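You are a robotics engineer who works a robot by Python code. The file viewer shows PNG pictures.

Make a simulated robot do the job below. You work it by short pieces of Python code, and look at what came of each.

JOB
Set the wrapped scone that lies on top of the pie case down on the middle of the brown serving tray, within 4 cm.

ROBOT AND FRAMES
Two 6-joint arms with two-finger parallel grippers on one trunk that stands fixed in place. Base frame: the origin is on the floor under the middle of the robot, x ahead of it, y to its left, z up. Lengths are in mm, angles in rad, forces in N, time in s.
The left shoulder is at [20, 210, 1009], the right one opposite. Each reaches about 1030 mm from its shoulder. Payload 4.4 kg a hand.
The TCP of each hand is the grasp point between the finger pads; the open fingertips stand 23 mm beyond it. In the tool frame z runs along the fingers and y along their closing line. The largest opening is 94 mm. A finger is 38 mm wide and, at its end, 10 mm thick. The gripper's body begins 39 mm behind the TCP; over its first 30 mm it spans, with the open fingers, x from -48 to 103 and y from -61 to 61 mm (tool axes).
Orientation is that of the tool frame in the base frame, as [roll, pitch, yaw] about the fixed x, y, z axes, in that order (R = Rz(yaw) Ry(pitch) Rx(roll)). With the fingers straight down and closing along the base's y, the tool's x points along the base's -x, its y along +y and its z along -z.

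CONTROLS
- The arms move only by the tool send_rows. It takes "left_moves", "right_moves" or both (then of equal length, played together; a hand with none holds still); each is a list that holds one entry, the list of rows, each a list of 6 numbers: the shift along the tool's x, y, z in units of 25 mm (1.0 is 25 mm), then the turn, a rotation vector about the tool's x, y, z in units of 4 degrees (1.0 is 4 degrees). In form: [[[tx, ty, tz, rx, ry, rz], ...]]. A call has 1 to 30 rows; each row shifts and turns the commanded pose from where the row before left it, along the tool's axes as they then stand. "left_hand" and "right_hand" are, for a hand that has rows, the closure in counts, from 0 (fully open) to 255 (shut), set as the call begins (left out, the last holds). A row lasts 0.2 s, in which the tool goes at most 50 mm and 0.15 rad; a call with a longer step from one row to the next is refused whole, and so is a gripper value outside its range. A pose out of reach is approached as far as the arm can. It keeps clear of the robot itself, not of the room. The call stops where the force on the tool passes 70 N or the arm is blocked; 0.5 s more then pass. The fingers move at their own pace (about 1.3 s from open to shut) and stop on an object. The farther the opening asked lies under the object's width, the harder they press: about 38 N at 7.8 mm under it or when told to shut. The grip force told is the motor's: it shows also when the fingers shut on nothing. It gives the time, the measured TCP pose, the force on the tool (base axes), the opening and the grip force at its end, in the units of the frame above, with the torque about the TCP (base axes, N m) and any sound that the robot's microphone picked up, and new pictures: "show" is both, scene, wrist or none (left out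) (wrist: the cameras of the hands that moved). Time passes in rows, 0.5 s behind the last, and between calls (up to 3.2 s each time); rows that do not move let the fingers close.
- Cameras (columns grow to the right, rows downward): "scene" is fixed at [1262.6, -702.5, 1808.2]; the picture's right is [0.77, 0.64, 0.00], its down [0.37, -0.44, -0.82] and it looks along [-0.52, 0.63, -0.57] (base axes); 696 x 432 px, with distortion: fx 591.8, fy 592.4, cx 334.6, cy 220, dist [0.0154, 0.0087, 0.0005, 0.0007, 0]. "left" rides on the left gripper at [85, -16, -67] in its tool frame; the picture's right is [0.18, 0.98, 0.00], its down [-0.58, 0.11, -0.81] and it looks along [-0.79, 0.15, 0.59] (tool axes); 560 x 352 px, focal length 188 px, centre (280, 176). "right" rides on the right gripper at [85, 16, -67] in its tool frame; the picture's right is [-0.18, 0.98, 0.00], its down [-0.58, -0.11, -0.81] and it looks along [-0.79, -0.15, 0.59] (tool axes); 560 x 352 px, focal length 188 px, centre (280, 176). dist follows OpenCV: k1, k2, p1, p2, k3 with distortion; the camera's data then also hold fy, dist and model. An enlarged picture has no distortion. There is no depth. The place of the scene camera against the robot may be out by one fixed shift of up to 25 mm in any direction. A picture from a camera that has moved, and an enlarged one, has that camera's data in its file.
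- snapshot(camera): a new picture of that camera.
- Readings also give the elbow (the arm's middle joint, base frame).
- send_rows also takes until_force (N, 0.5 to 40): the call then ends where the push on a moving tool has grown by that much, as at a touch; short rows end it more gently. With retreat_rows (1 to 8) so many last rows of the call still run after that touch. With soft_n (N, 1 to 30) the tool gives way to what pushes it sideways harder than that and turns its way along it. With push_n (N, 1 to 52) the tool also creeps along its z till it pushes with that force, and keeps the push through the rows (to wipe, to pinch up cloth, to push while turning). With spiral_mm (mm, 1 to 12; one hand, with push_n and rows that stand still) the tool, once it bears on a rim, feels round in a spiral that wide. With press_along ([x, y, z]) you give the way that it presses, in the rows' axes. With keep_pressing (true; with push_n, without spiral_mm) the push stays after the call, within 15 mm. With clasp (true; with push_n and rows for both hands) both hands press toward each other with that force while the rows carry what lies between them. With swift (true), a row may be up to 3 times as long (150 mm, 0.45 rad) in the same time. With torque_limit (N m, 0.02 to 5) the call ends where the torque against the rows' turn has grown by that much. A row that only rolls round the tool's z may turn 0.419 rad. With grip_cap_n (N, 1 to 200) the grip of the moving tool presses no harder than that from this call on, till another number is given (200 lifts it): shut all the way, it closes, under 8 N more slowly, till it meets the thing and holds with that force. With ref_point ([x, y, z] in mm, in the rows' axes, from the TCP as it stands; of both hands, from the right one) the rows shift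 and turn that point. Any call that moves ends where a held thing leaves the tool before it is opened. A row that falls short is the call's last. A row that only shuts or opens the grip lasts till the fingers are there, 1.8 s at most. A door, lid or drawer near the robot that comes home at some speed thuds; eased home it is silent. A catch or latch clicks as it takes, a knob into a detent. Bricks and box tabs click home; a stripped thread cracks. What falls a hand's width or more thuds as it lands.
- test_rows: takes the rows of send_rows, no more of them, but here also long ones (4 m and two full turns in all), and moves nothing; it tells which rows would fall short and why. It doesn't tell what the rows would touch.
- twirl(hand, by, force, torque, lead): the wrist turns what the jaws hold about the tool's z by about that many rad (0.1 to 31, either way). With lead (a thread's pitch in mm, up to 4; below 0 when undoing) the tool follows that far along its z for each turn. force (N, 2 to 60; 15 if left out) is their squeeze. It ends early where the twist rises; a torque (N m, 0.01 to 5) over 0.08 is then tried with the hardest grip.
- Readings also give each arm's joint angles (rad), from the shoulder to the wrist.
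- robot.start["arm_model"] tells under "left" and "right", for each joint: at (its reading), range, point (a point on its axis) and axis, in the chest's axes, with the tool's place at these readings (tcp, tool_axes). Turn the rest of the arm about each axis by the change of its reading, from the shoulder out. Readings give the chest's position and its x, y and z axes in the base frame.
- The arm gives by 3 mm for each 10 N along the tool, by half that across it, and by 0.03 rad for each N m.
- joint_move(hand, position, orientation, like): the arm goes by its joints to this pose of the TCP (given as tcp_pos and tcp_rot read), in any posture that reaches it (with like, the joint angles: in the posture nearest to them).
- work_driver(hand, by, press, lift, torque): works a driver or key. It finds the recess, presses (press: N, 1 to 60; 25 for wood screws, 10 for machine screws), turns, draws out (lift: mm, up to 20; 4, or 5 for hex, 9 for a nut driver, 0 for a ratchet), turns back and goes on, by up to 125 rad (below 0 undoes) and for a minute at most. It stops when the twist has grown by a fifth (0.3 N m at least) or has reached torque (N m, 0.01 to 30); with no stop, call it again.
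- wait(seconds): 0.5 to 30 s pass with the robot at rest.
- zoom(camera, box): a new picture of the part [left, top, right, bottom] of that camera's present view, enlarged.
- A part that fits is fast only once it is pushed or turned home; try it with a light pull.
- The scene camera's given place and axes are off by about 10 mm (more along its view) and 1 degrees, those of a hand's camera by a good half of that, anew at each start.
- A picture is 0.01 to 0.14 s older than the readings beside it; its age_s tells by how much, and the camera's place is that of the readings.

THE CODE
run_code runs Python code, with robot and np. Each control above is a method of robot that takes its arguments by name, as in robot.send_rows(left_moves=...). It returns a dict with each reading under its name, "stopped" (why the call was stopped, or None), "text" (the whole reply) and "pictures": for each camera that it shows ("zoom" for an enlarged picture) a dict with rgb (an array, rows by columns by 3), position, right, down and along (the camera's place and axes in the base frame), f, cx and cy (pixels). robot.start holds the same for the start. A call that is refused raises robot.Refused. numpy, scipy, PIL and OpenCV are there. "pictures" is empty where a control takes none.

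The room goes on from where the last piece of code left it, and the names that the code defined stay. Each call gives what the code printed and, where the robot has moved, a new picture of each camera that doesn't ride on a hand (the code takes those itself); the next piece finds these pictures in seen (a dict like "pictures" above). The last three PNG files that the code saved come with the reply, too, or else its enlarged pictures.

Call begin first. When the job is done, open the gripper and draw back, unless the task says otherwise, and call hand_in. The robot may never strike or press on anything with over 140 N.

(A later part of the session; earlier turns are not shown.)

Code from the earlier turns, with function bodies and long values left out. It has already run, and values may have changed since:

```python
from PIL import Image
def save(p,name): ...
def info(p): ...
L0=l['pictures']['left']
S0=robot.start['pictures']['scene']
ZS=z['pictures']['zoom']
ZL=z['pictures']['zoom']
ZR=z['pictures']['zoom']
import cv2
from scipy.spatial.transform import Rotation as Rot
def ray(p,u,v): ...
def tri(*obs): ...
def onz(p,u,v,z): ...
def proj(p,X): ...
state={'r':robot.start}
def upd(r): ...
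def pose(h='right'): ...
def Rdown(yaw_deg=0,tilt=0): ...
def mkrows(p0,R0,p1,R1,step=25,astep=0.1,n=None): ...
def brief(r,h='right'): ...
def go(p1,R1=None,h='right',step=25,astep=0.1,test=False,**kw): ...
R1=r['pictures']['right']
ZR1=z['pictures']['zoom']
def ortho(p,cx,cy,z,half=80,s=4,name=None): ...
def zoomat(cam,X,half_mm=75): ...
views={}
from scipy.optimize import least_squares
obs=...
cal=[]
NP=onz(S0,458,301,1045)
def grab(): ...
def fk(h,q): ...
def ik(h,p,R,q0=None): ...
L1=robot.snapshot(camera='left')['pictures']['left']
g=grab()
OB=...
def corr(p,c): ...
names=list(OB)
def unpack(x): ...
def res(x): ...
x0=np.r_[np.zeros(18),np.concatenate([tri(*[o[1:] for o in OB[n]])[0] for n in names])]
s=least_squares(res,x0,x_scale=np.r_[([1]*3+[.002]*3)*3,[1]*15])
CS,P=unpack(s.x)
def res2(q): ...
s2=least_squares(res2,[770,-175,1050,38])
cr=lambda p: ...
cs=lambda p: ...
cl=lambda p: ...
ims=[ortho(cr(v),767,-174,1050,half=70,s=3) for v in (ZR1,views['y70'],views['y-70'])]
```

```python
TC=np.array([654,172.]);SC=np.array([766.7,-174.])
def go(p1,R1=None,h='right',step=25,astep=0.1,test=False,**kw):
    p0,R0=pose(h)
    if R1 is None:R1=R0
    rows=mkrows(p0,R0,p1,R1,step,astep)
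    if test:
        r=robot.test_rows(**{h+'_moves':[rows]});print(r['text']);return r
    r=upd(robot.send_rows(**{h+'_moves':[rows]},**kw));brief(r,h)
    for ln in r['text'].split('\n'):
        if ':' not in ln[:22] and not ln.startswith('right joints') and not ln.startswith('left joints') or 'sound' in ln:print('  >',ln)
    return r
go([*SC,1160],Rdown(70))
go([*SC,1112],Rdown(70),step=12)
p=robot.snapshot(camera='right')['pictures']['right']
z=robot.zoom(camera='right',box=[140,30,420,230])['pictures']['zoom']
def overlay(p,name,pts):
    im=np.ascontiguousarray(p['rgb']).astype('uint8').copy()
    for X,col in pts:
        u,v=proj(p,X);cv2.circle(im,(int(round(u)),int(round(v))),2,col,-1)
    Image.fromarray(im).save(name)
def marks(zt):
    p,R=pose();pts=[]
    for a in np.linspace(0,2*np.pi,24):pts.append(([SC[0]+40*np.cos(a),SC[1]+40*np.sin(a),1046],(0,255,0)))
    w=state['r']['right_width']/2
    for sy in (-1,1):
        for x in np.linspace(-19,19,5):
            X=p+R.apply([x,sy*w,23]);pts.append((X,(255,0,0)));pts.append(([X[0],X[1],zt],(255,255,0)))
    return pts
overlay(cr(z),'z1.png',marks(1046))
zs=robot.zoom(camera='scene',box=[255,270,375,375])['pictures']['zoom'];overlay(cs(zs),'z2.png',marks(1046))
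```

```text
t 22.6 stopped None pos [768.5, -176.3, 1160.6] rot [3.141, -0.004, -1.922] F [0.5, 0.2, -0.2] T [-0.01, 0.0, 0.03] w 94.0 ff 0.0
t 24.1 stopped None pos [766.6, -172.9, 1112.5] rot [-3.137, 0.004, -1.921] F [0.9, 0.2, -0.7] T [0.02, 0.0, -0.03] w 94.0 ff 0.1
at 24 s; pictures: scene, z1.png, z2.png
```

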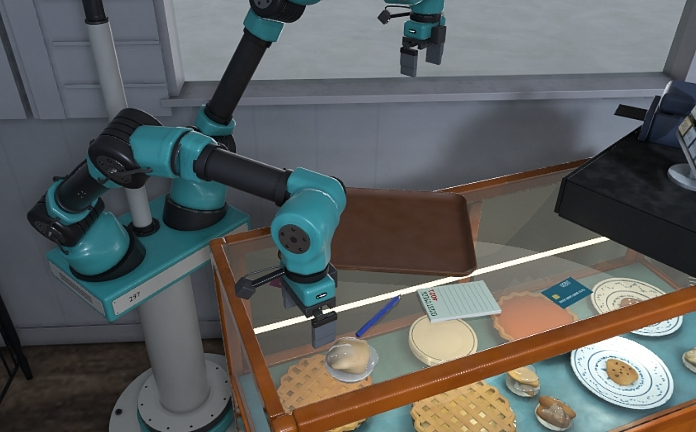

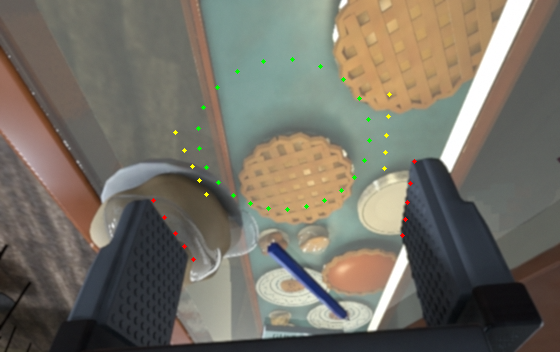

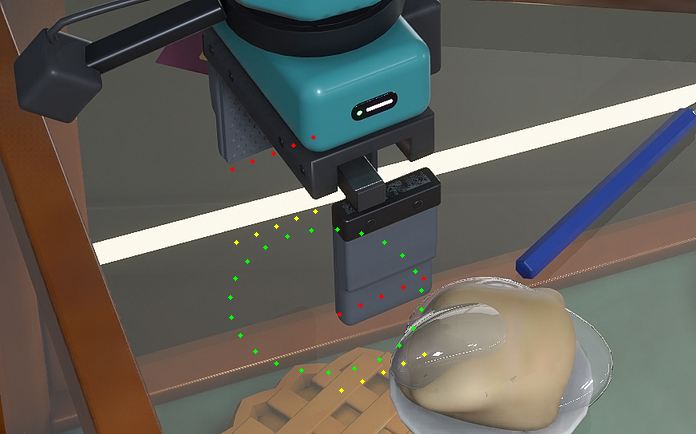

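```python
print(state['r']['text'])
za=robot.zoom(camera='scene',box=[300,320,400,395])['pictures']['zoom']
r=upd(robot.wait(seconds=3));print([l for l in r['text'].split('\n') if 'sound' in l or 'heard' in l])
zb=robot.zoom(camera='scene',box=[300,320,400,395])['pictures']['zoom']
print(np.abs(za['rgb'].astype(float)-zb['rgb']).mean())
save(zb,'z1.png')
a=ortho(cs(zb),830,-160,1046,half=70,s=4);b=ortho(cs(ZS),767,-174,1046,half=70,s=4)
Image.fromarray(np.hstack([a,b])).save('o1.png')
z=zoomat('right',[835,-160,1055],70);ortho(cr(z),830,-160,1046,half=70,s=4,name='o2.png');
```

```text
t: 24.1
left_tcp_pos: [549.7, 461.2, 1320.6]
left_tcp_rot: [-3.141, 0.002, -3.141]
left_force: [0.2, 0.2, 0.1]
left_torque: [0.02, 0.01, -0.01]
left_width: 93.9
left_finger_force: 0.0
left_joint angles: [0.003, 0.283, 0.0, 1.171, -0.349, 1.679, -0.044]
left_elbow: [190.2, 358.6, 1419.9]
right_tcp_pos: [766.6, -172.9, 1112.5]
right_tcp_rot: [-3.137, 0.004, -1.921]
right_force: [0.9, 0.2, -0.7]
right_torque: [0.02, 0.0, -0.03]
right_width: 94.0
right_finger_force: 0.1
right_joint angles: [-0.262, 0.85, 0.0, 0.963, -0.34, 1.426, -0.894]
right_elbow: [384.9, -212.1, 1304.1]
right joints allow a turn about the tool's z of: [3.84, -2.094]
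chest position: [-1.2, 0.4, 1007.8]
chest axes: [[1.0, 0.0, 0.0], [0.0, 1.0, 0.0], [0.0, 0.0, 1.0]]
[]
0.8627685965005208
at 27 s; pictures: scene, z1.png, o1.png, o2.png
```

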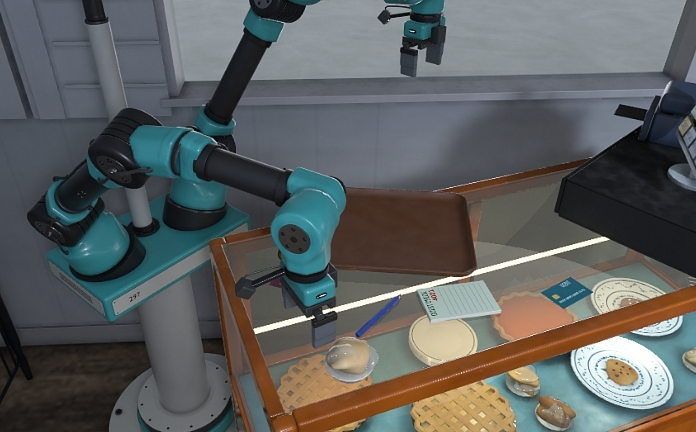

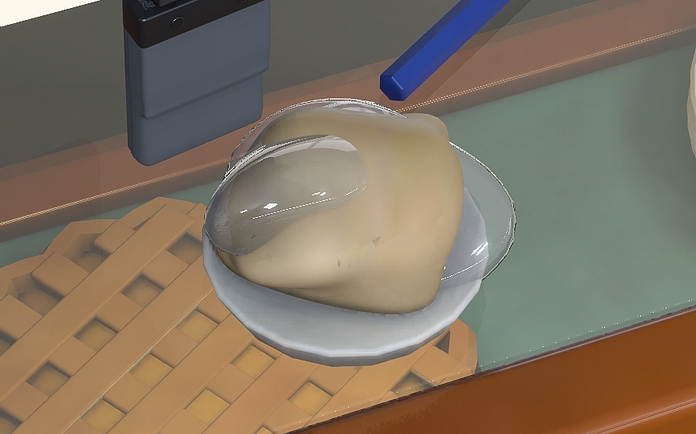

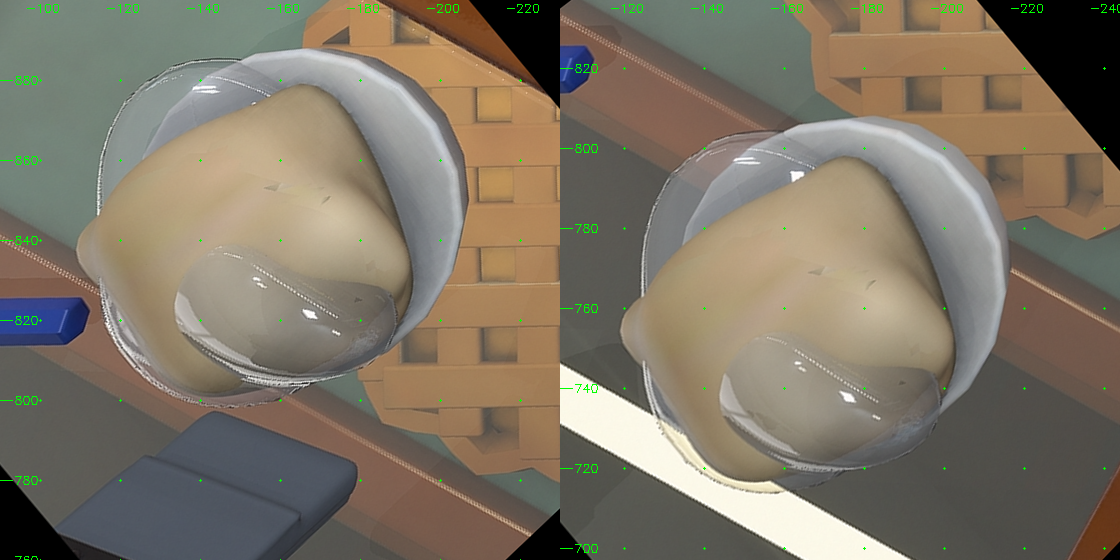

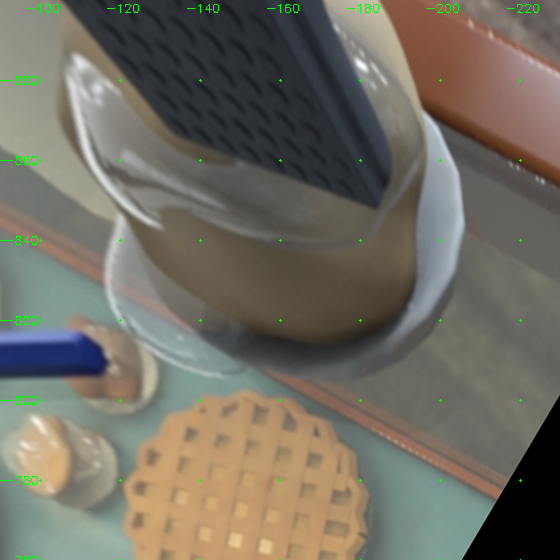

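```python
sil=[(cr(ZR1),[(265,47),(300,50),(310,53),(330,37),(355,33),(385,42),(410,65),(419,95),(414,125),(396,155),(398,185),(402,208),(392,235),(394,265),(385,287),(352,294),(330,310),(300,319),(270,314),(240,309),(200,311),(180,300),(165,275),(155,255),(135,245),(127,228),(135,205),(153,188),(152,165),(162,125),(185,85),(222,57)]),
(cr(views['y70']),[(290,68),(330,68),(365,84),(392,118),(403,150),(403,172),(416,195),(414,220),(400,243),(380,253),(365,256),(350,275),(320,286),(290,293),(268,287),(245,262),(232,235),(218,212),(208,175),(214,138),(235,100),(260,78)]),
(cr(views['y-70']),[(215,26),(235,33),(252,52),(258,62),(290,63),(320,78),(340,100),(365,107),(376,125),(370,150),(362,165),(360,190),(345,225),(315,255),(303,283),(280,297),(255,295),(240,305),(220,305),(205,280),(188,230),(175,195),(168,165),(172,120),(172,75),(188,40)]),
(cs(ZS),[(340,80),(380,86),(410,97),(440,97),(452,110),(453,126),(490,150),(515,180),(521,205),(510,235),(488,260),(475,285),(450,315),(410,340),(355,354),(310,352),(260,335),(220,300),(197,260),(196,225),(190,205),(200,175),(220,152),(230,125),(255,103),(295,85)]),
(cl(ZL),[(215,110),(250,113),(275,120),(300,119),(335,133),(355,155),(365,190),(360,215),(363,233),(335,226),(320,240),(290,247),(255,240),(240,231),(205,231),(165,220),(140,203),(130,185),(145,170),(178,153),(181,125),(195,113)])]
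G=np.stack(np.meshgrid(np.arange(-60,61.),np.arange(-60,61.),np.arange(1033,1110.),indexing='ij'),-1).reshape(-1,3)
keep=np.ones(len(G),bool)
for p,poly in sil:
    m=np.zeros(p['rgb'].shape[:2],'uint8');cv2.fillPoly(m,[np.array(poly,'int32')],1);m=cv2.dilate(m,np.ones((7,7),'uint8'))
    uv=proj(p,G+[766.7,-174,0]).round().astype(int)
    ok=(uv[0]>=0)&(uv[0]<m.shape[1])&(uv[1]>=0)&(uv[1]<m.shape[0])
    k=np.zeros(len(G),bool);k[ok]=m[uv[1][ok],uv[0][ok]]>0;keep&=k
H=G[keep];print('top',H[:,2].max())
for a in range(-90,90,10):
    d=np.array([np.cos(np.radians(a)),np.sin(np.radians(a))]);n=np.array([-d[1],d[0]])
    b=H[np.abs(H[:,:2]@n)<19];s_=b[:,:2]@d;al=H[:,:2]@d
    print(a,round(s_.min()),round(s_.max()),'w',round(np.ptp(s_)),'all',round(np.ptp(al)))
hm=np.zeros((121,121));
for x,y,zz in H: hm[60-int(x),60-int(y)]=max(hm[60-int(x),60-int(y)],zz-1030)
Image.fromarray(cv2.applyColorMap((hm*4).clip(0,255).astype('uint8'),cv2.COLORMAP_TURBO)[...,::-1]).resize((484,484)).save('o1.png')
SC=np.array([846.7,-164.5])
def Rg(yaw,lean):
    return Rdown(yaw,-lean)
for yaw,lean in [(70,0),(70,-15),(60,-10),(0,6),(0,10),(-20,10),(-25,10)]:
    R=Rg(yaw,lean);print(yaw,lean,R.apply([0,0,1]).round(2))
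    for zt in (1061,1110):
        q,e=ik('right',np.r_[SC,zt],R);print('  ',zt,q.round(2),round(e,1))
```

```text
top 1101.0
-90 -47 47 w 94 all 95
-80 -51 45 w 96 all 96
-70 -52 44 w 96 all 96
-60 -53 43 w 97 all 97
-50 -53 42 w 95 all 95
-40 -52 42 w 94 all 94
-30 -50 43 w 92 all 92
-20 -47 42 w 89 all 89
-10 -43 42 w 85 all 86
0 -41 42 w 83 all 83
10 -41 43 w 84 all 84
20 -41 46 w 87 all 87
30 -41 48 w 89 all 89
40 -40 49 w 89 all 89
50 -41 49 w 89 all 90
60 -44 48 w 92 all 92
70 -47 45 w 92 all 92
80 -48 43 w 91 all 91
70 0 [ 0.  0. -1.]
   1061 [-0.23  1.25 -0.    0.26 -0.35  1.69 -1.03] 9.0
   1110 [-0.25  1.19  0.    0.26 -0.35  1.73 -1.03] 19.1
70 -15 [-0.09 -0.24 -0.97]
   1061 [-0.26  1.27 -0.    0.3  -0.57  1.77 -1.01] 19.7
   1110 [-0.28  1.22  0.    0.3  -0.58  1.8  -1.03] 29.5
60 -10 [-0.09 -0.15 -0.98]
   1061 [-0.25  1.26  0.    0.28 -0.48  1.76 -0.85] 19.7
   1110 [-0.27  1.21  0.    0.28 -0.49  1.79 -0.85] 29.6
0 6 [ 0.1   0.   -0.99]
   1061 [-0.23  1.14  0.    0.5  -0.37  1.48  0.24] 0.0
   1110 [-0.25  1.19 -0.    0.26 -0.37  1.65  0.19] 6.2
0 10 [ 0.17  0.   -0.98]
   1061 [-0.23  1.05  0.    0.69 -0.39  1.32  0.28] 0.0
   1110 [-0.25  1.11 -0.    0.45 -0.38  1.5   0.23] 0.0
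-20 10 [ 0.16 -0.06 -0.98]
   1061 [-0.24  1.07 -0.    0.68 -0.45  1.35  0.65] 0.0
   1110 [-0.26  1.14  0.    0.4  -0.44  1.54  0.58] 0.0
-25 10 [ 0.16 -0.07 -0.98]
   1061 [-0.24  1.08  0.    0.67 -0.46  1.36  0.74] 0.0
   1110 [-0.26  1.16 -0.    0.36 -0.45  1.57  0.66] 0.0
at 27 s; pictures: o1.png
```

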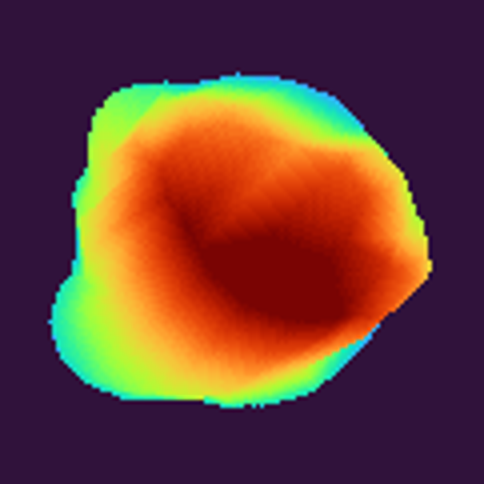

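```python
def Rl(lean,yaw=98):return Rot.from_euler('y',-lean,degrees=True)*Rdown(yaw)
go([745,-172,1150],Rdown(70),step=15)
go([745,-168,1150],Rl(10))
def tcp_for(tipz,lean,xy=None):
    xy=SC if xy is None else xy
    return np.r_[xy,tipz]-23*Rl(lean).apply([0,0,1])
for tz,lean in [(1105,10),(1105,12),(1070,7),(1070,8),(1040,3),(1040,4),(1040,5),(1040,6)]:
    print(tz,lean,tcp_for(tz,lean).round(1),end=' ');go(tcp_for(tz,lean),Rl(lean),test=True)
```

```text
t 28.1 stopped None pos [745.1, -171.2, 1149.9] rot [-3.141, -0.003, -1.913] F [-0.2, -1.1, 0.4] T [0.0, -0.01, -0.04] w 94.0 ff 0.0
t 29.7 stopped None pos [743.2, -169.6, 1150.8] rot [-2.967, -0.024, -1.433] F [0.1, 0.3, -0.1] T [0.03, -0.01, 0.04] w 94.0 ff 0.1
1105 10 [ 842.7 -164.5 1127.7] every row is in reach
1105 12 [ 841.9 -164.5 1127.5] every row is in reach
1070 7 [ 843.9 -164.5 1092.8] every row is in reach
1070 8 [ 843.5 -164.5 1092.8] every row is in reach
1040 3 [ 845.5 -164.5 1063. ] right hand would fall short: row 6 (row 6: the arm is stretched; short by 4.0 mm and 0.0 rad; no clear posture reaches the last pose from here; it does with the tool turned by [0.07, -0.524, 0.0] rad about the base axes)
1040 4 [ 845.1 -164.5 1062.9] every row is in reach
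1040 5 [ 844.7 -164.5 1062.9] every row is in reach
1040 6 [ 844.3 -164.5 1062.9] every row is in reach
at 30 s; pictures: scene
```

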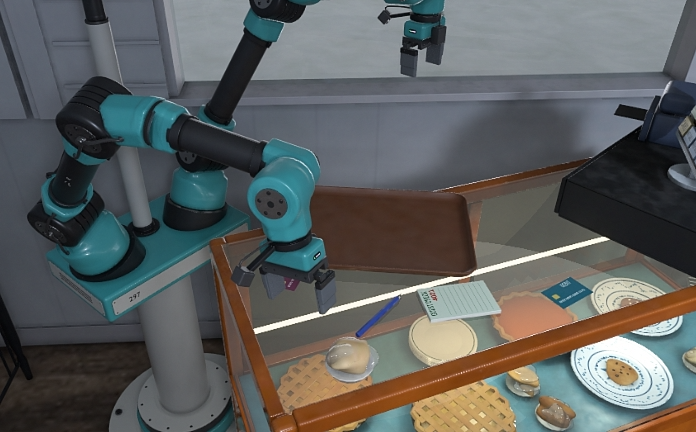

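```python
go(tcp_for(1112,11),Rl(11),step=15)
def look(tag=''):
    z=robot.zoom(camera='right',box=[140,30,420,230])['pictures']['zoom']
    overlay(cr(z),'z1.png',marks(1046))
    zs=robot.zoom(camera='scene',box=[290,290,410,395])['pictures']['zoom'];overlay(cs(zs),'z2.png',marks(1046))
    return z,zs
zA,zsA=look()
ortho(cr(zA),*SC,1046,half=70,s=4,name='o1.png');print(state['r']['right_joint angles'],state['r']['right_elbow'])
```

```text
t 31.6 stopped None pos [843.2, -163.7, 1134.8] rot [-2.957, -0.022, -1.434] F [0.3, -0.3, 0.1] T [0.01, 0.03, 0.02] w 94.0 ff 0.0
[-0.264, 1.098, 0.0, 0.414, -0.38, 1.534, -1.484] [441.2, -160.2, 1212.9]
at 32 s; pictures: scene, z1.png, z2.png, o1.png
```

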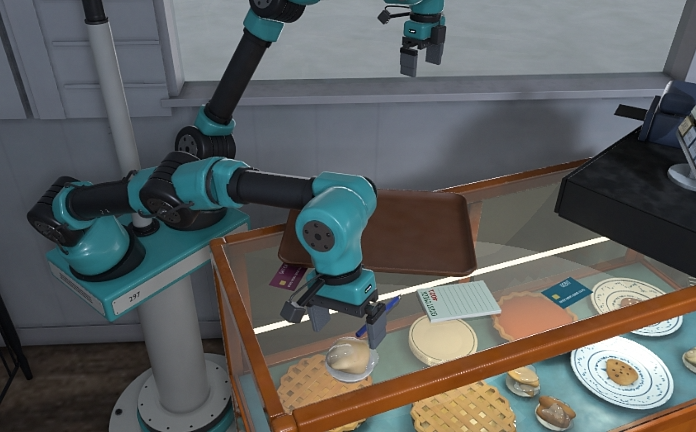

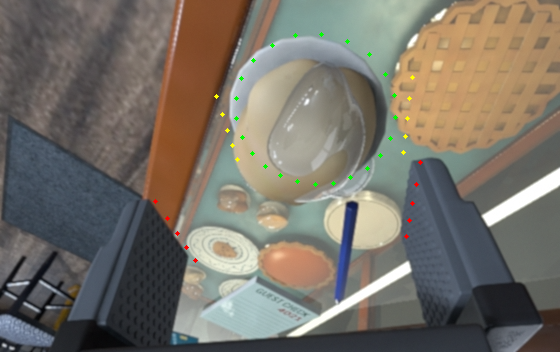

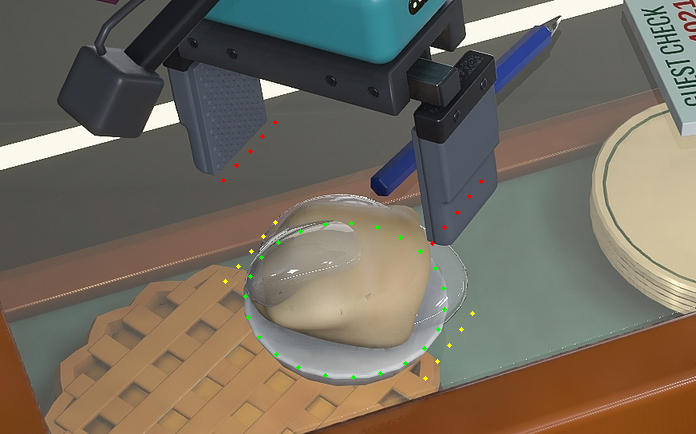

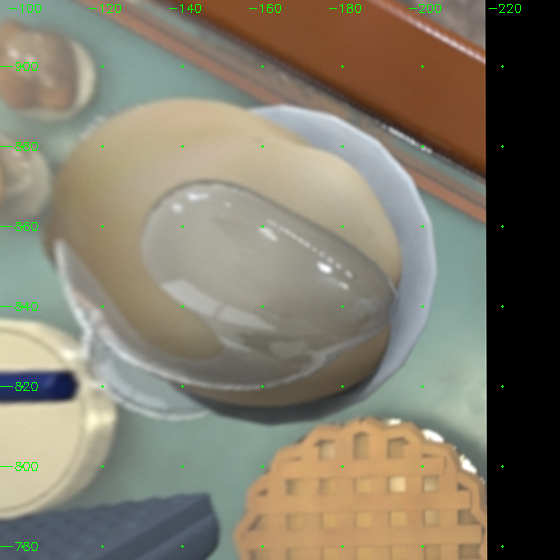

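```python
SC=np.array([849.3,-164.])
go(tcp_for(1075,8.5),Rl(8.5),step=5,until_force=4)
zB,zsB=look();print(state['r']['right_joint angles'],state['r']['right_elbow'])
```

```text
t 33.5 stopped None pos [847.3, -163.7, 1098.1] rot [-2.99, -0.023, -1.436] F [0.5, 0.3, -0.5] T [0.03, 0.05, 0.0] w 94.0 ff 0.1
[-0.246, 1.11, 0.0, 0.475, -0.379, 1.491, -1.471] [442.6, -168.4, 1207.1]
at 34 s; pictures: scene, z1.png, z2.png
```

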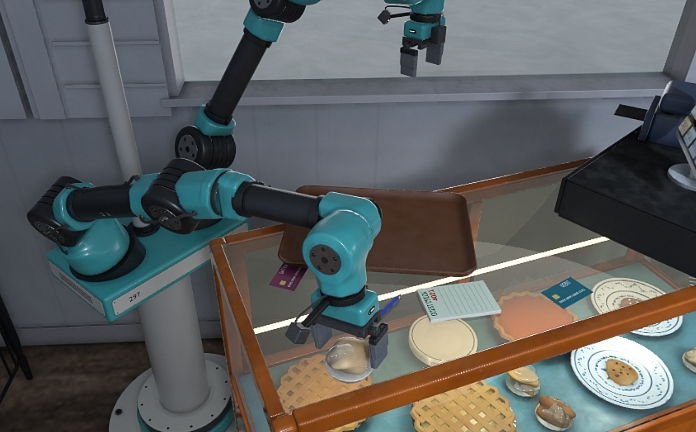

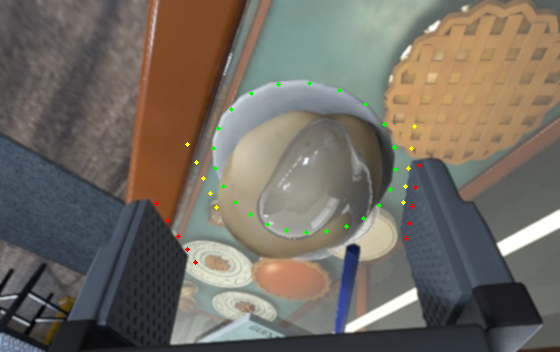

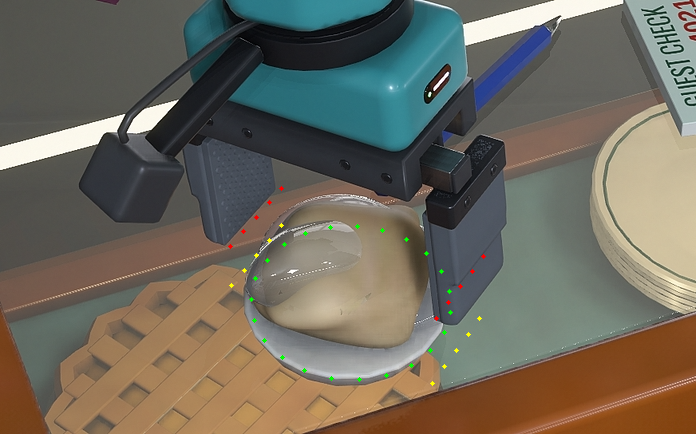

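```python
SC=np.array([849.0,-164.])
r=go(tcp_for(1049,5.5),Rl(5.5),step=3,until_force=3)
zC,zsC=look();print(state['r']['right_joint angles'],state['r']['right_elbow'])
```

```text
t 35.8 stopped None pos [846.0, -165.4, 1068.0] rot [-3.045, -0.016, -1.434] F [0.2, 1.2, 0.3] T [-0.03, 0.03, 0.01] w 94.0 ff 0.2
[-0.232, 1.14, 0.0, 0.478, -0.365, 1.511, -1.473] [451.4, -169.2, 1190.9]
at 36 s; pictures: scene, z1.png, z2.png
```

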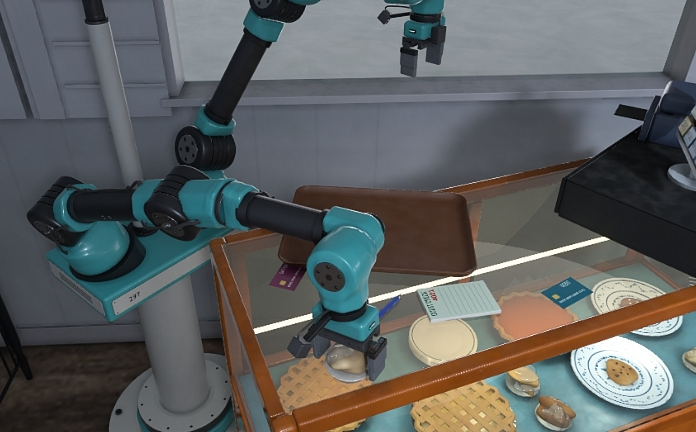

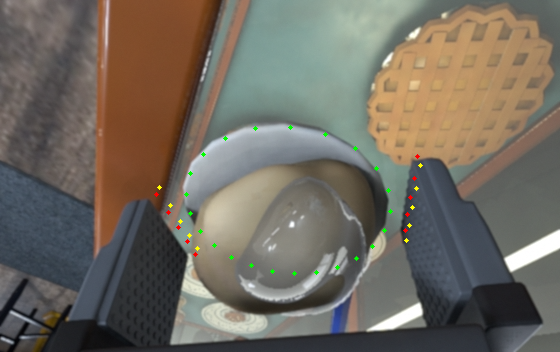

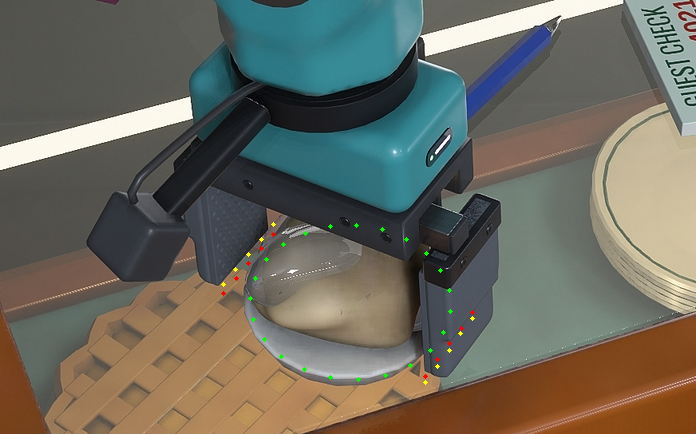

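```python
r=go(tcp_for(1036,4.7),Rl(4.7),step=0.7,until_force=2)
print(r['text'])
zD,zsD=look()
```

```text
t 39.0 stopped stopped in row 13 (right hand): the force on the tool changed by as much as was asked; the commanded pose now lies on the row's line, as far along as the tool got pos [845.4, -163.6, 1063.6] rot [-3.058, -0.014, -1.432] F [-1.3, -1.1, 0.0] T [0.0, 0.01, 0.0] w 94.0 ff 0.0
  > stopped in row 13 (right hand): the force on the tool changed by as much as was asked; the commanded pose now lies on the row's line, as far along as the tool got
t: 39.0
left_tcp_pos: [549.7, 461.2, 1320.6]
left_tcp_rot: [-3.141, 0.002, -3.141]
left_force: [0.0, -0.5, 0.1]
left_torque: [0.01, -0.02, -0.03]
left_width: 93.9
left_finger_force: 0.0
left_joint angles: [0.003, 0.283, 0.0, 1.171, -0.349, 1.679, -0.045]
left_elbow: [190.2, 358.6, 1419.9]
right_tcp_pos: [845.4, -163.6, 1063.6]
right_tcp_rot: [-3.058, -0.014, -1.432]
right_force: [-1.3, -1.1, 0.0]
right_torque: [0.0, 0.01, 0.0]
right_width: 94.0
right_finger_force: 0.0
right_joint angles: [-0.23, 1.154, 0.0, 0.464, -0.361, 1.524, -1.477]
right_elbow: [452.0, -167.4, 1183.7]
right joints allow a turn about the tool's z of: [4.538, -1.396]
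chest position: [-1.2, 0.4, 1007.8]
chest axes: [[1.0, 0.0, 0.0], [0.0, 1.0, 0.0], [0.0, 0.0, 1.0]]
stopped in row 13 (right hand): the force on the tool changed by as much as was asked; the commanded pose now lies on the row's line, as far along as the tool got
at 39 s; pictures: scene, z1.png, z2.png
```

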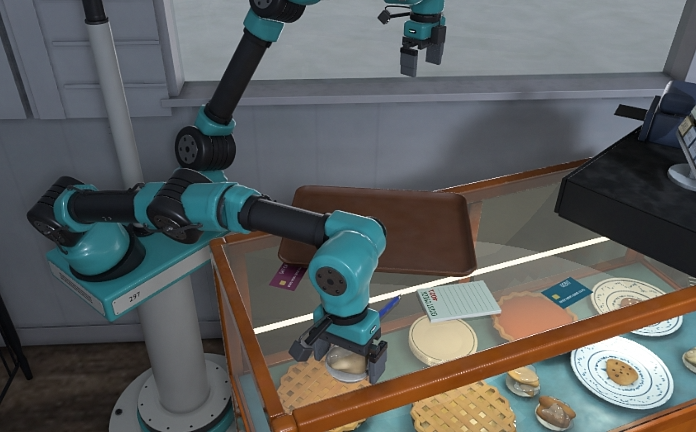

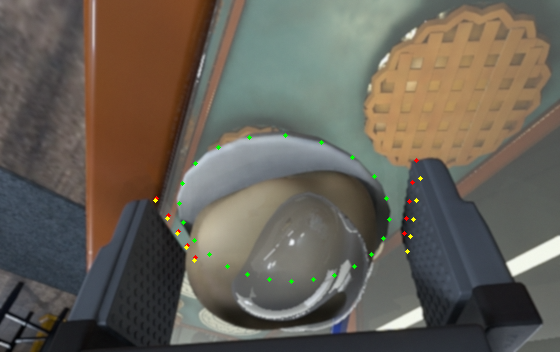

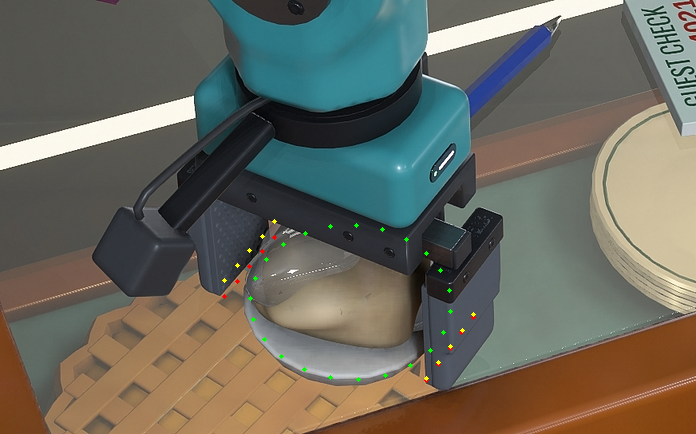

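```python
p,R=pose()
d=R.inv().apply([0.1,0,-0.5])/25
rows=[[*map(float,d),0,0,0]]*10+[[0]*6]*3
r=upd(robot.send_rows(right_moves=[rows],until_force=3.5));brief(r)
r=upd(robot.wait(seconds=1));brief(r)
zD,zsD=look()
```

```text
t 40.3 stopped stopped in row 4 (right hand): the force on the tool changed by as much as was asked; the commanded pose now lies on the row's line, as far along as the tool got pos [845.3, -164.0, 1063.6] rot [-3.058, -0.014, -1.432] F [0.0, 0.9, 0.2] T [0.0, 0.0, -0.01] w 94.0 ff 0.0
t 41.3 stopped None pos [844.8, -166.2, 1062.7] rot [-3.057, -0.014, -1.434] F [0.8, 0.2, 0.8] T [-0.03, 0.04, -0.03] w 94.0 ff 0.0
at 41 s; pictures: scene, z1.png, z2.png
```

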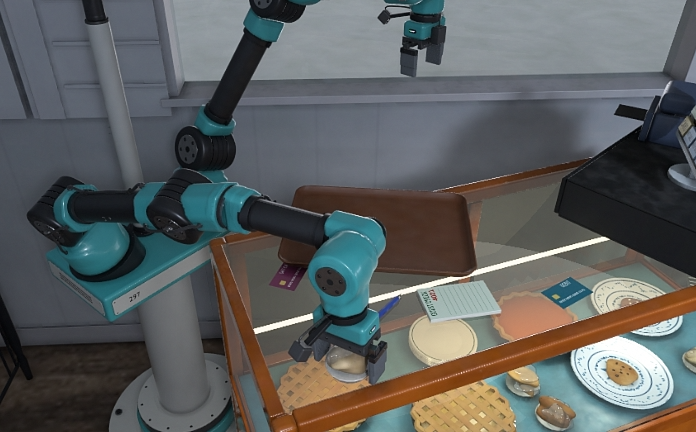

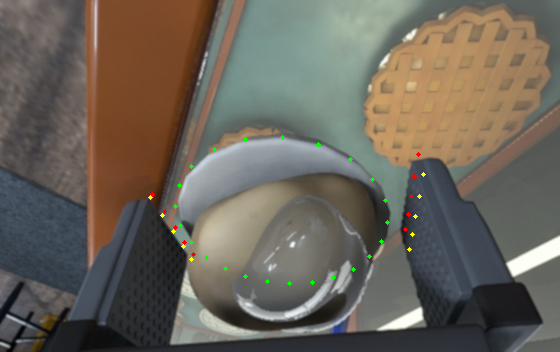

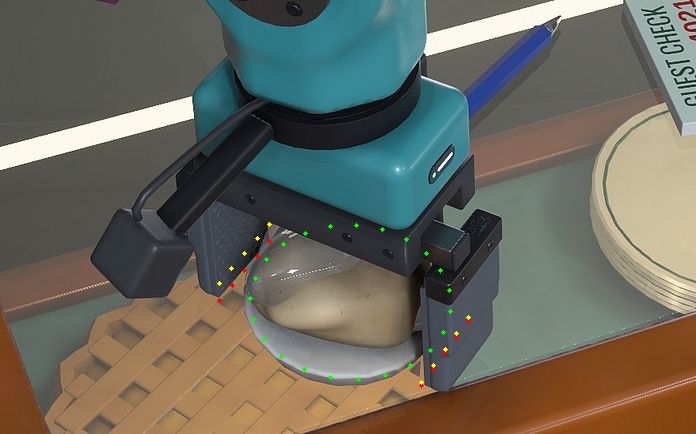

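```python
p,R=pose()
d=R.inv().apply([0.3,0.5,0.4])/25
r=upd(robot.send_rows(right_moves=[[[*map(float,d),0,0,0],[0]*6]]));brief(r)
r=upd(robot.send_rows(right_moves=[[[0]*6]*10],right_hand=255,grip_cap_n=7.5));brief(r)
r=upd(robot.wait(seconds=1));brief(r)
zE=robot.zoom(camera='right',box=[140,60,420,260])['pictures']['zoom'];save(zE,'z1.png')
zsE=robot.zoom(camera='scene',box=[300,320,400,395])['pictures']['zoom'];save(zsE,'z2.png')
```

```text
t 41.7 stopped None pos [844.8, -166.3, 1062.7] rot [-3.057, -0.014, -1.434] F [-1.0, 0.4, 0.5] T [-0.03, 0.02, -0.02] w 94.0 ff 0.1
t 45.7 stopped None pos [845.1, -166.2, 1062.4] rot [-3.059, -0.007, -1.427] F [-0.7, -0.3, -0.1] T [0.05, -0.01, 0.02] w 69.0 ff 4.8
t 46.7 stopped None pos [845.1, -166.2, 1062.2] rot [-3.059, -0.007, -1.427] F [0.1, 1.6, -0.3] T [0.03, -0.02, 0.02] w 69.0 ff 4.8
at 47 s; pictures: scene, z1.png, z2.png
```

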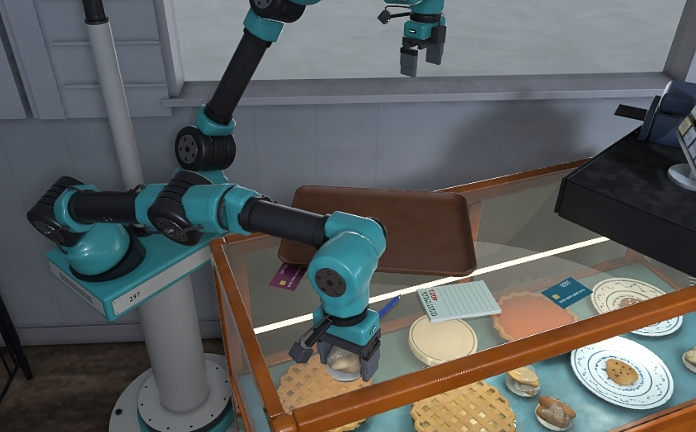

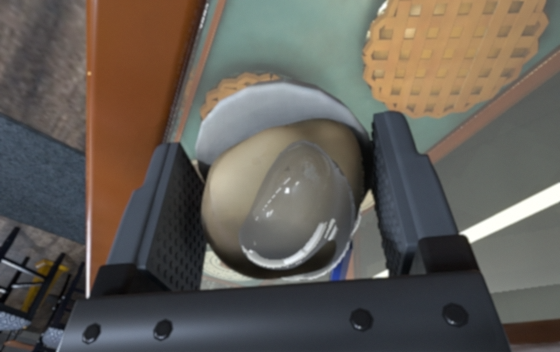

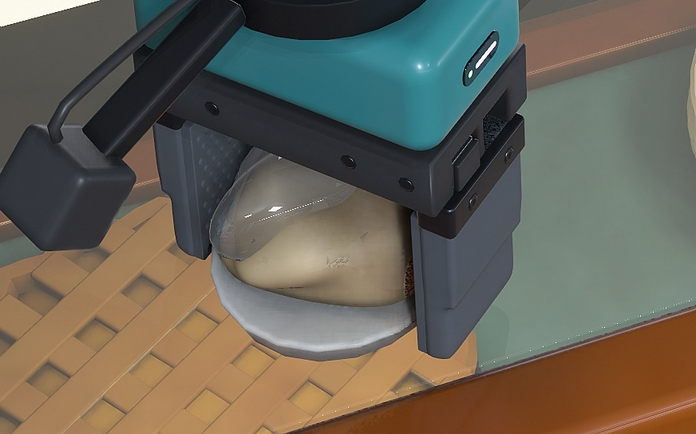

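```python
z=robot.zoom(camera='scene',box=[325,340,375,385])['pictures']['zoom'];save(z,'z1.png')
z=robot.zoom(camera='right',box=[220,95,350,220])['pictures']['zoom'];save(z,'z2.png')
z=zoomat('left',[*SC,1055],70);save(z,'z3.png')
print(state['r']['text'])
```

```text
t: 46.7
left_tcp_pos: [549.7, 461.3, 1320.5]
left_tcp_rot: [-3.141, 0.002, -3.141]
left_force: [0.0, -0.1, 0.9]
left_mean force: [0.14, 0.05, 0.0]
left_torque: [-0.03, -0.01, 0.01]
left_width: 93.9
left_finger_force: 0.1
left_joint angles: [0.003, 0.283, 0.0, 1.171, -0.349, 1.679, -0.045]
left_elbow: [190.2, 358.6, 1419.9]
right_tcp_pos: [845.1, -166.2, 1062.2]
right_tcp_rot: [-3.059, -0.007, -1.427]
right_force: [0.1, 1.6, -0.3]
right_mean force: [-0.08, -0.06, -0.16]
right_torque: [0.03, -0.02, 0.02]
right_width: 69.0
right_finger_force: 4.8
right_joint angles: [-0.229, 1.162, 0.0, 0.443, -0.354, 1.536, -1.491]
right_elbow: [456.4, -168.2, 1184.8]
chest position: [-1.2, 0.4, 1007.8]
chest axes: [[1.0, 0.0, 0.0], [0.0, 1.0, 0.0], [0.0, 0.0, 1.0]]
at 47 s; pictures: z1.png, z2.png, z3.png
```

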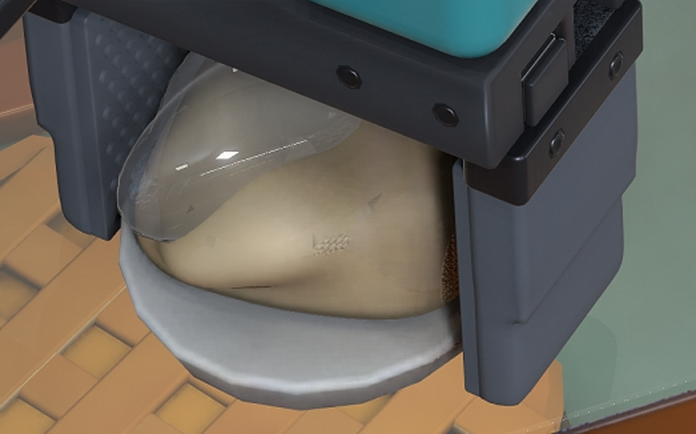

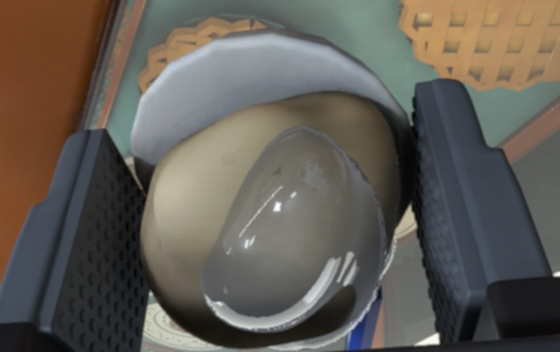

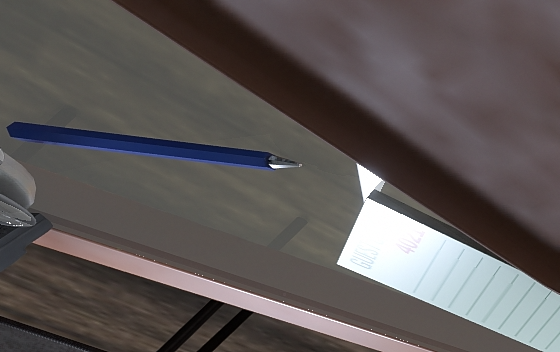

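```python
pG,RG=pose()
go(pG+[-7,0,22],RG,step=3)
r=upd(robot.wait(seconds=1));brief(r);print(r['right_mean force'])
z=robot.zoom(camera='scene',box=[295,305,395,385])['pictures']['zoom'];save(z,'z1.png')
z=robot.zoom(camera='right',box=[140,60,420,260])['pictures']['zoom'];save(z,'z2.png')
```

```text
t 49.1 stopped None pos [839.6, -164.1, 1084.2] rot [-3.059, -0.007, -1.427] F [-0.6, 0.2, 0.3] T [0.01, -0.01, -0.01] w 67.3 ff 5.8
t 50.1 stopped None pos [839.5, -164.1, 1084.1] rot [-3.059, -0.007, -1.427] F [-0.5, 0.8, -0.2] T [0.02, -0.01, -0.01] w 67.2 ff 4.7
[0.25, 0.22, -0.34]
at 50 s; pictures: scene, z1.png, z2.png
```

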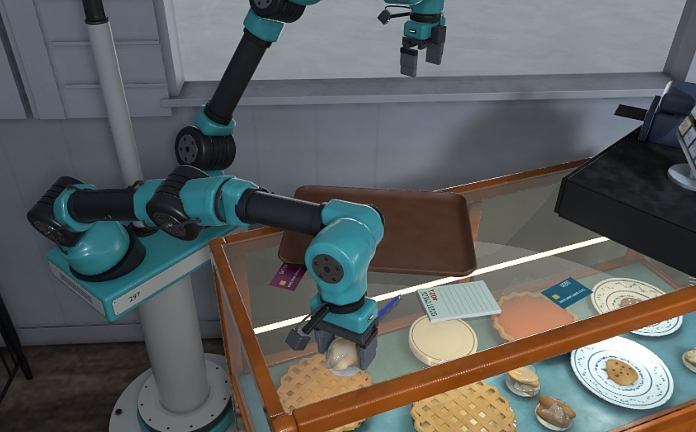

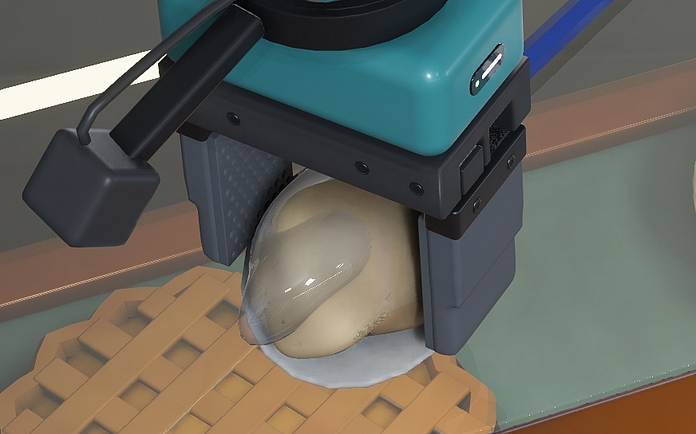

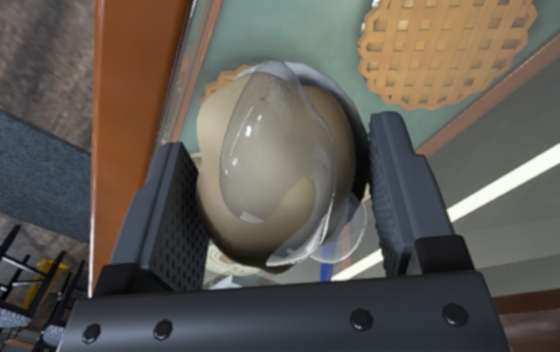

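```python
go(pG+[-5,0,1.5],RG,step=2,until_force=4)
r=upd(robot.wait(seconds=1));brief(r);print(r['right_mean force'])
def pics():
    p,R=pose()
    z=zoomat('scene',p+[0,0,-5],70);save(z,'z1.png')
    z2=robot.zoom(camera='right',box=[140,60,420,260])['pictures']['zoom'];save(z2,'z2.png')
    return z,z2
pics();
```

```text
t 52.6 stopped stopped in row 10 (right hand): the force on the tool changed by as much as was asked; the commanded pose now lies on the row's line, as far along as the tool got pos [841.1, -166.0, 1072.2] rot [-3.062, -0.009, -1.424] F [0.7, -0.9, -1.4] T [0.0, 0.06, -0.03] w 64.3 ff 5.5
  > stopped in row 10 (right hand): the force on the tool changed by as much as was asked; the commanded pose now lies on the row's line, as far along as the tool got
t 53.6 stopped None pos [838.9, -167.5, 1071.0] rot [-3.062, -0.009, -1.424] F [-0.6, 0.5, -0.6] T [0.01, 0.0, 0.06] w 64.3 ff 4.5
[-0.18, -0.13, -0.77]
at 54 s; pictures: scene, z1.png, z2.png
```

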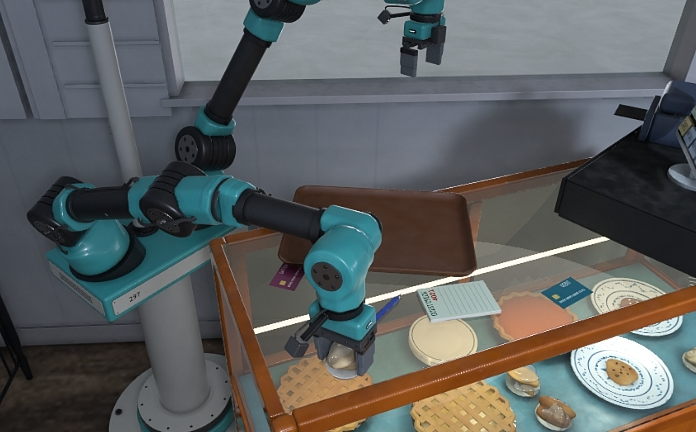

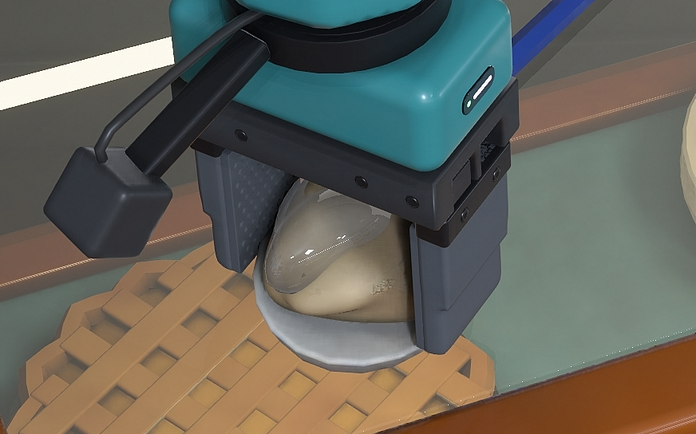

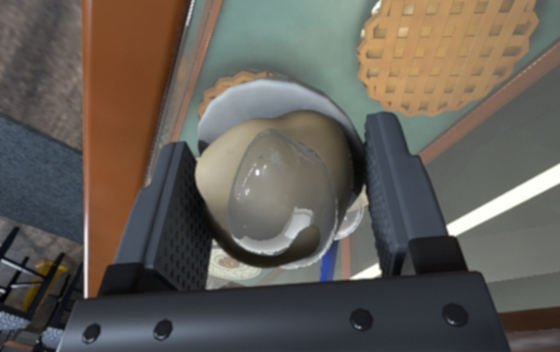

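```python
p,R=pose()
go(p+[-8,0,12],RG,step=2)
r=upd(robot.wait(seconds=2));brief(r);print(r['right_mean force'])
pics();
```

```text
t 55.4 stopped None pos [832.5, -165.2, 1083.1] rot [-3.06, -0.008, -1.432] F [-0.1, 0.9, -1.3] T [0.03, -0.02, -0.03] w 64.3 ff 4.9
t 57.4 stopped None pos [832.5, -165.2, 1083.0] rot [-3.06, -0.008, -1.432] F [-0.2, -0.3, -0.8] T [0.0, 0.01, -0.01] w 64.3 ff 5.1
[0.17, 0.05, -0.91]
at 57 s; pictures: scene, z1.png, z2.png
```

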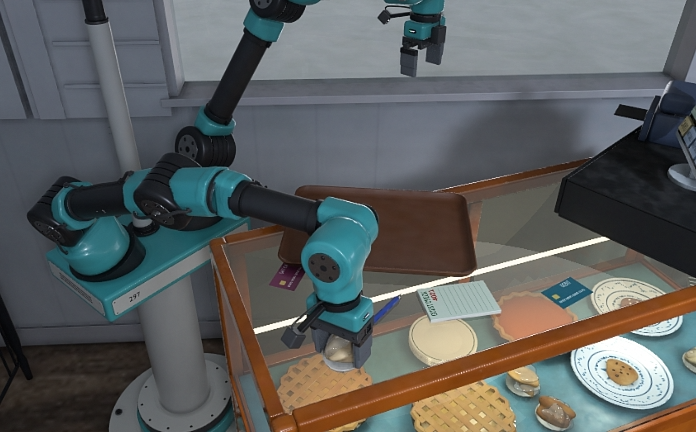

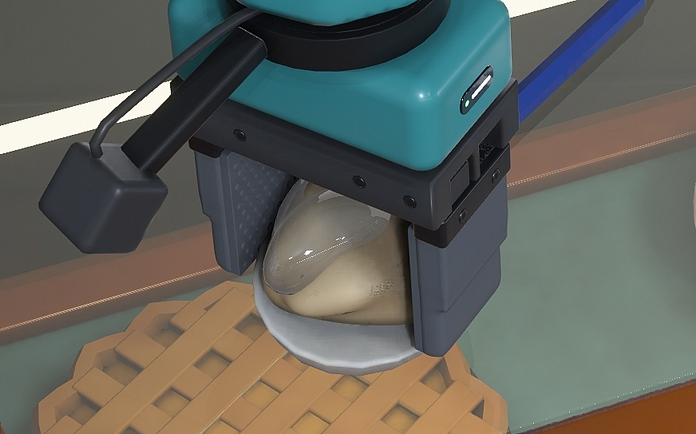

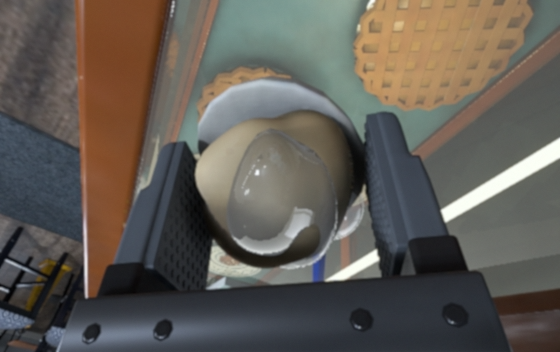

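```python
go([775,-150,1115],RG,step=5)
r=upd(robot.wait(seconds=1));brief(r);print(r['right_mean force'])
pics()
go([*TC,1115],RG,test=True);go([*TC,1070],RG,test=True)
```

```text
t 60.6 stopped None pos [775.0, -149.1, 1113.9] rot [-3.059, -0.01, -1.427] F [0.5, -0.3, -0.9] T [-0.04, 0.0, 0.01] w 64.2 ff 4.8
t 61.6 stopped None pos [775.2, -149.5, 1113.9] rot [-3.059, -0.008, -1.427] F [0.9, 0.5, -1.8] T [-0.04, 0.0, 0.01] w 64.2 ff 5.0
[0.08, 0.27, -0.92]
every row is in reach
every row is in reach
at 62 s; pictures: scene, z1.png, z2.png
```

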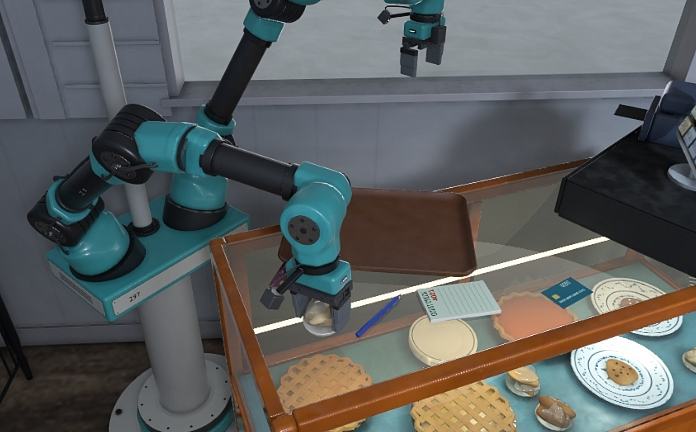

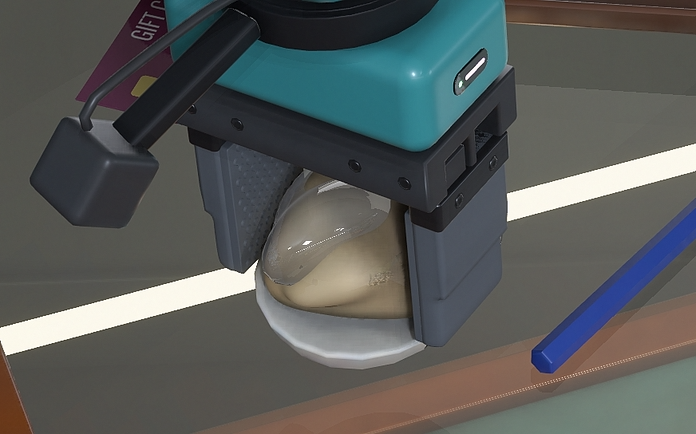

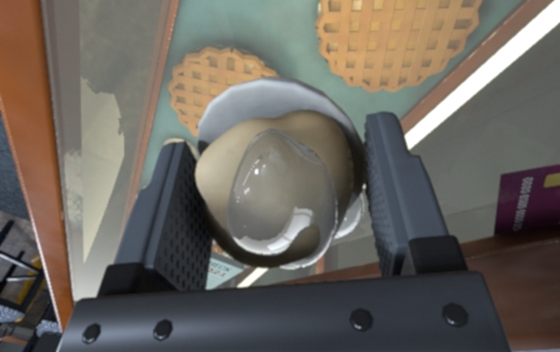

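```python
go([712,10,1115],RG,step=8)
if state['r']['right_width']>58:
    go([TC[0]-3,TC[1],1115],RG,step=8)
r=upd(robot.wait(seconds=1));brief(r);print(r['right_mean force'])
pics()
S1=robot.snapshot(camera='scene')['pictures']['scene']
ortho(cs(S1),665,173,1052,half=300,s=1.2,name='o1.png');
```

```text
t 66.4 stopped None pos [711.0, 8.9, 1117.8] rot [-3.057, -0.01, -1.427] F [0.0, 0.0, -0.6] T [0.02, 0.01, 0.03] w 64.2 ff 4.9
t 71.1 stopped None pos [652.8, 171.4, 1115.6] rot [-3.063, -0.005, -1.426] F [-0.3, 0.1, -0.4] T [0.03, 0.02, 0.01] w 64.2 ff 4.5
t 72.1 stopped None pos [652.8, 171.1, 1115.9] rot [-3.063, -0.003, -1.426] F [0.2, 0.2, -1.2] T [0.01, -0.02, -0.01] w 64.2 ff 5.0
[0.09, 0.18, -0.71]
at 72 s; pictures: scene, z1.png, z2.png, o1.png
```

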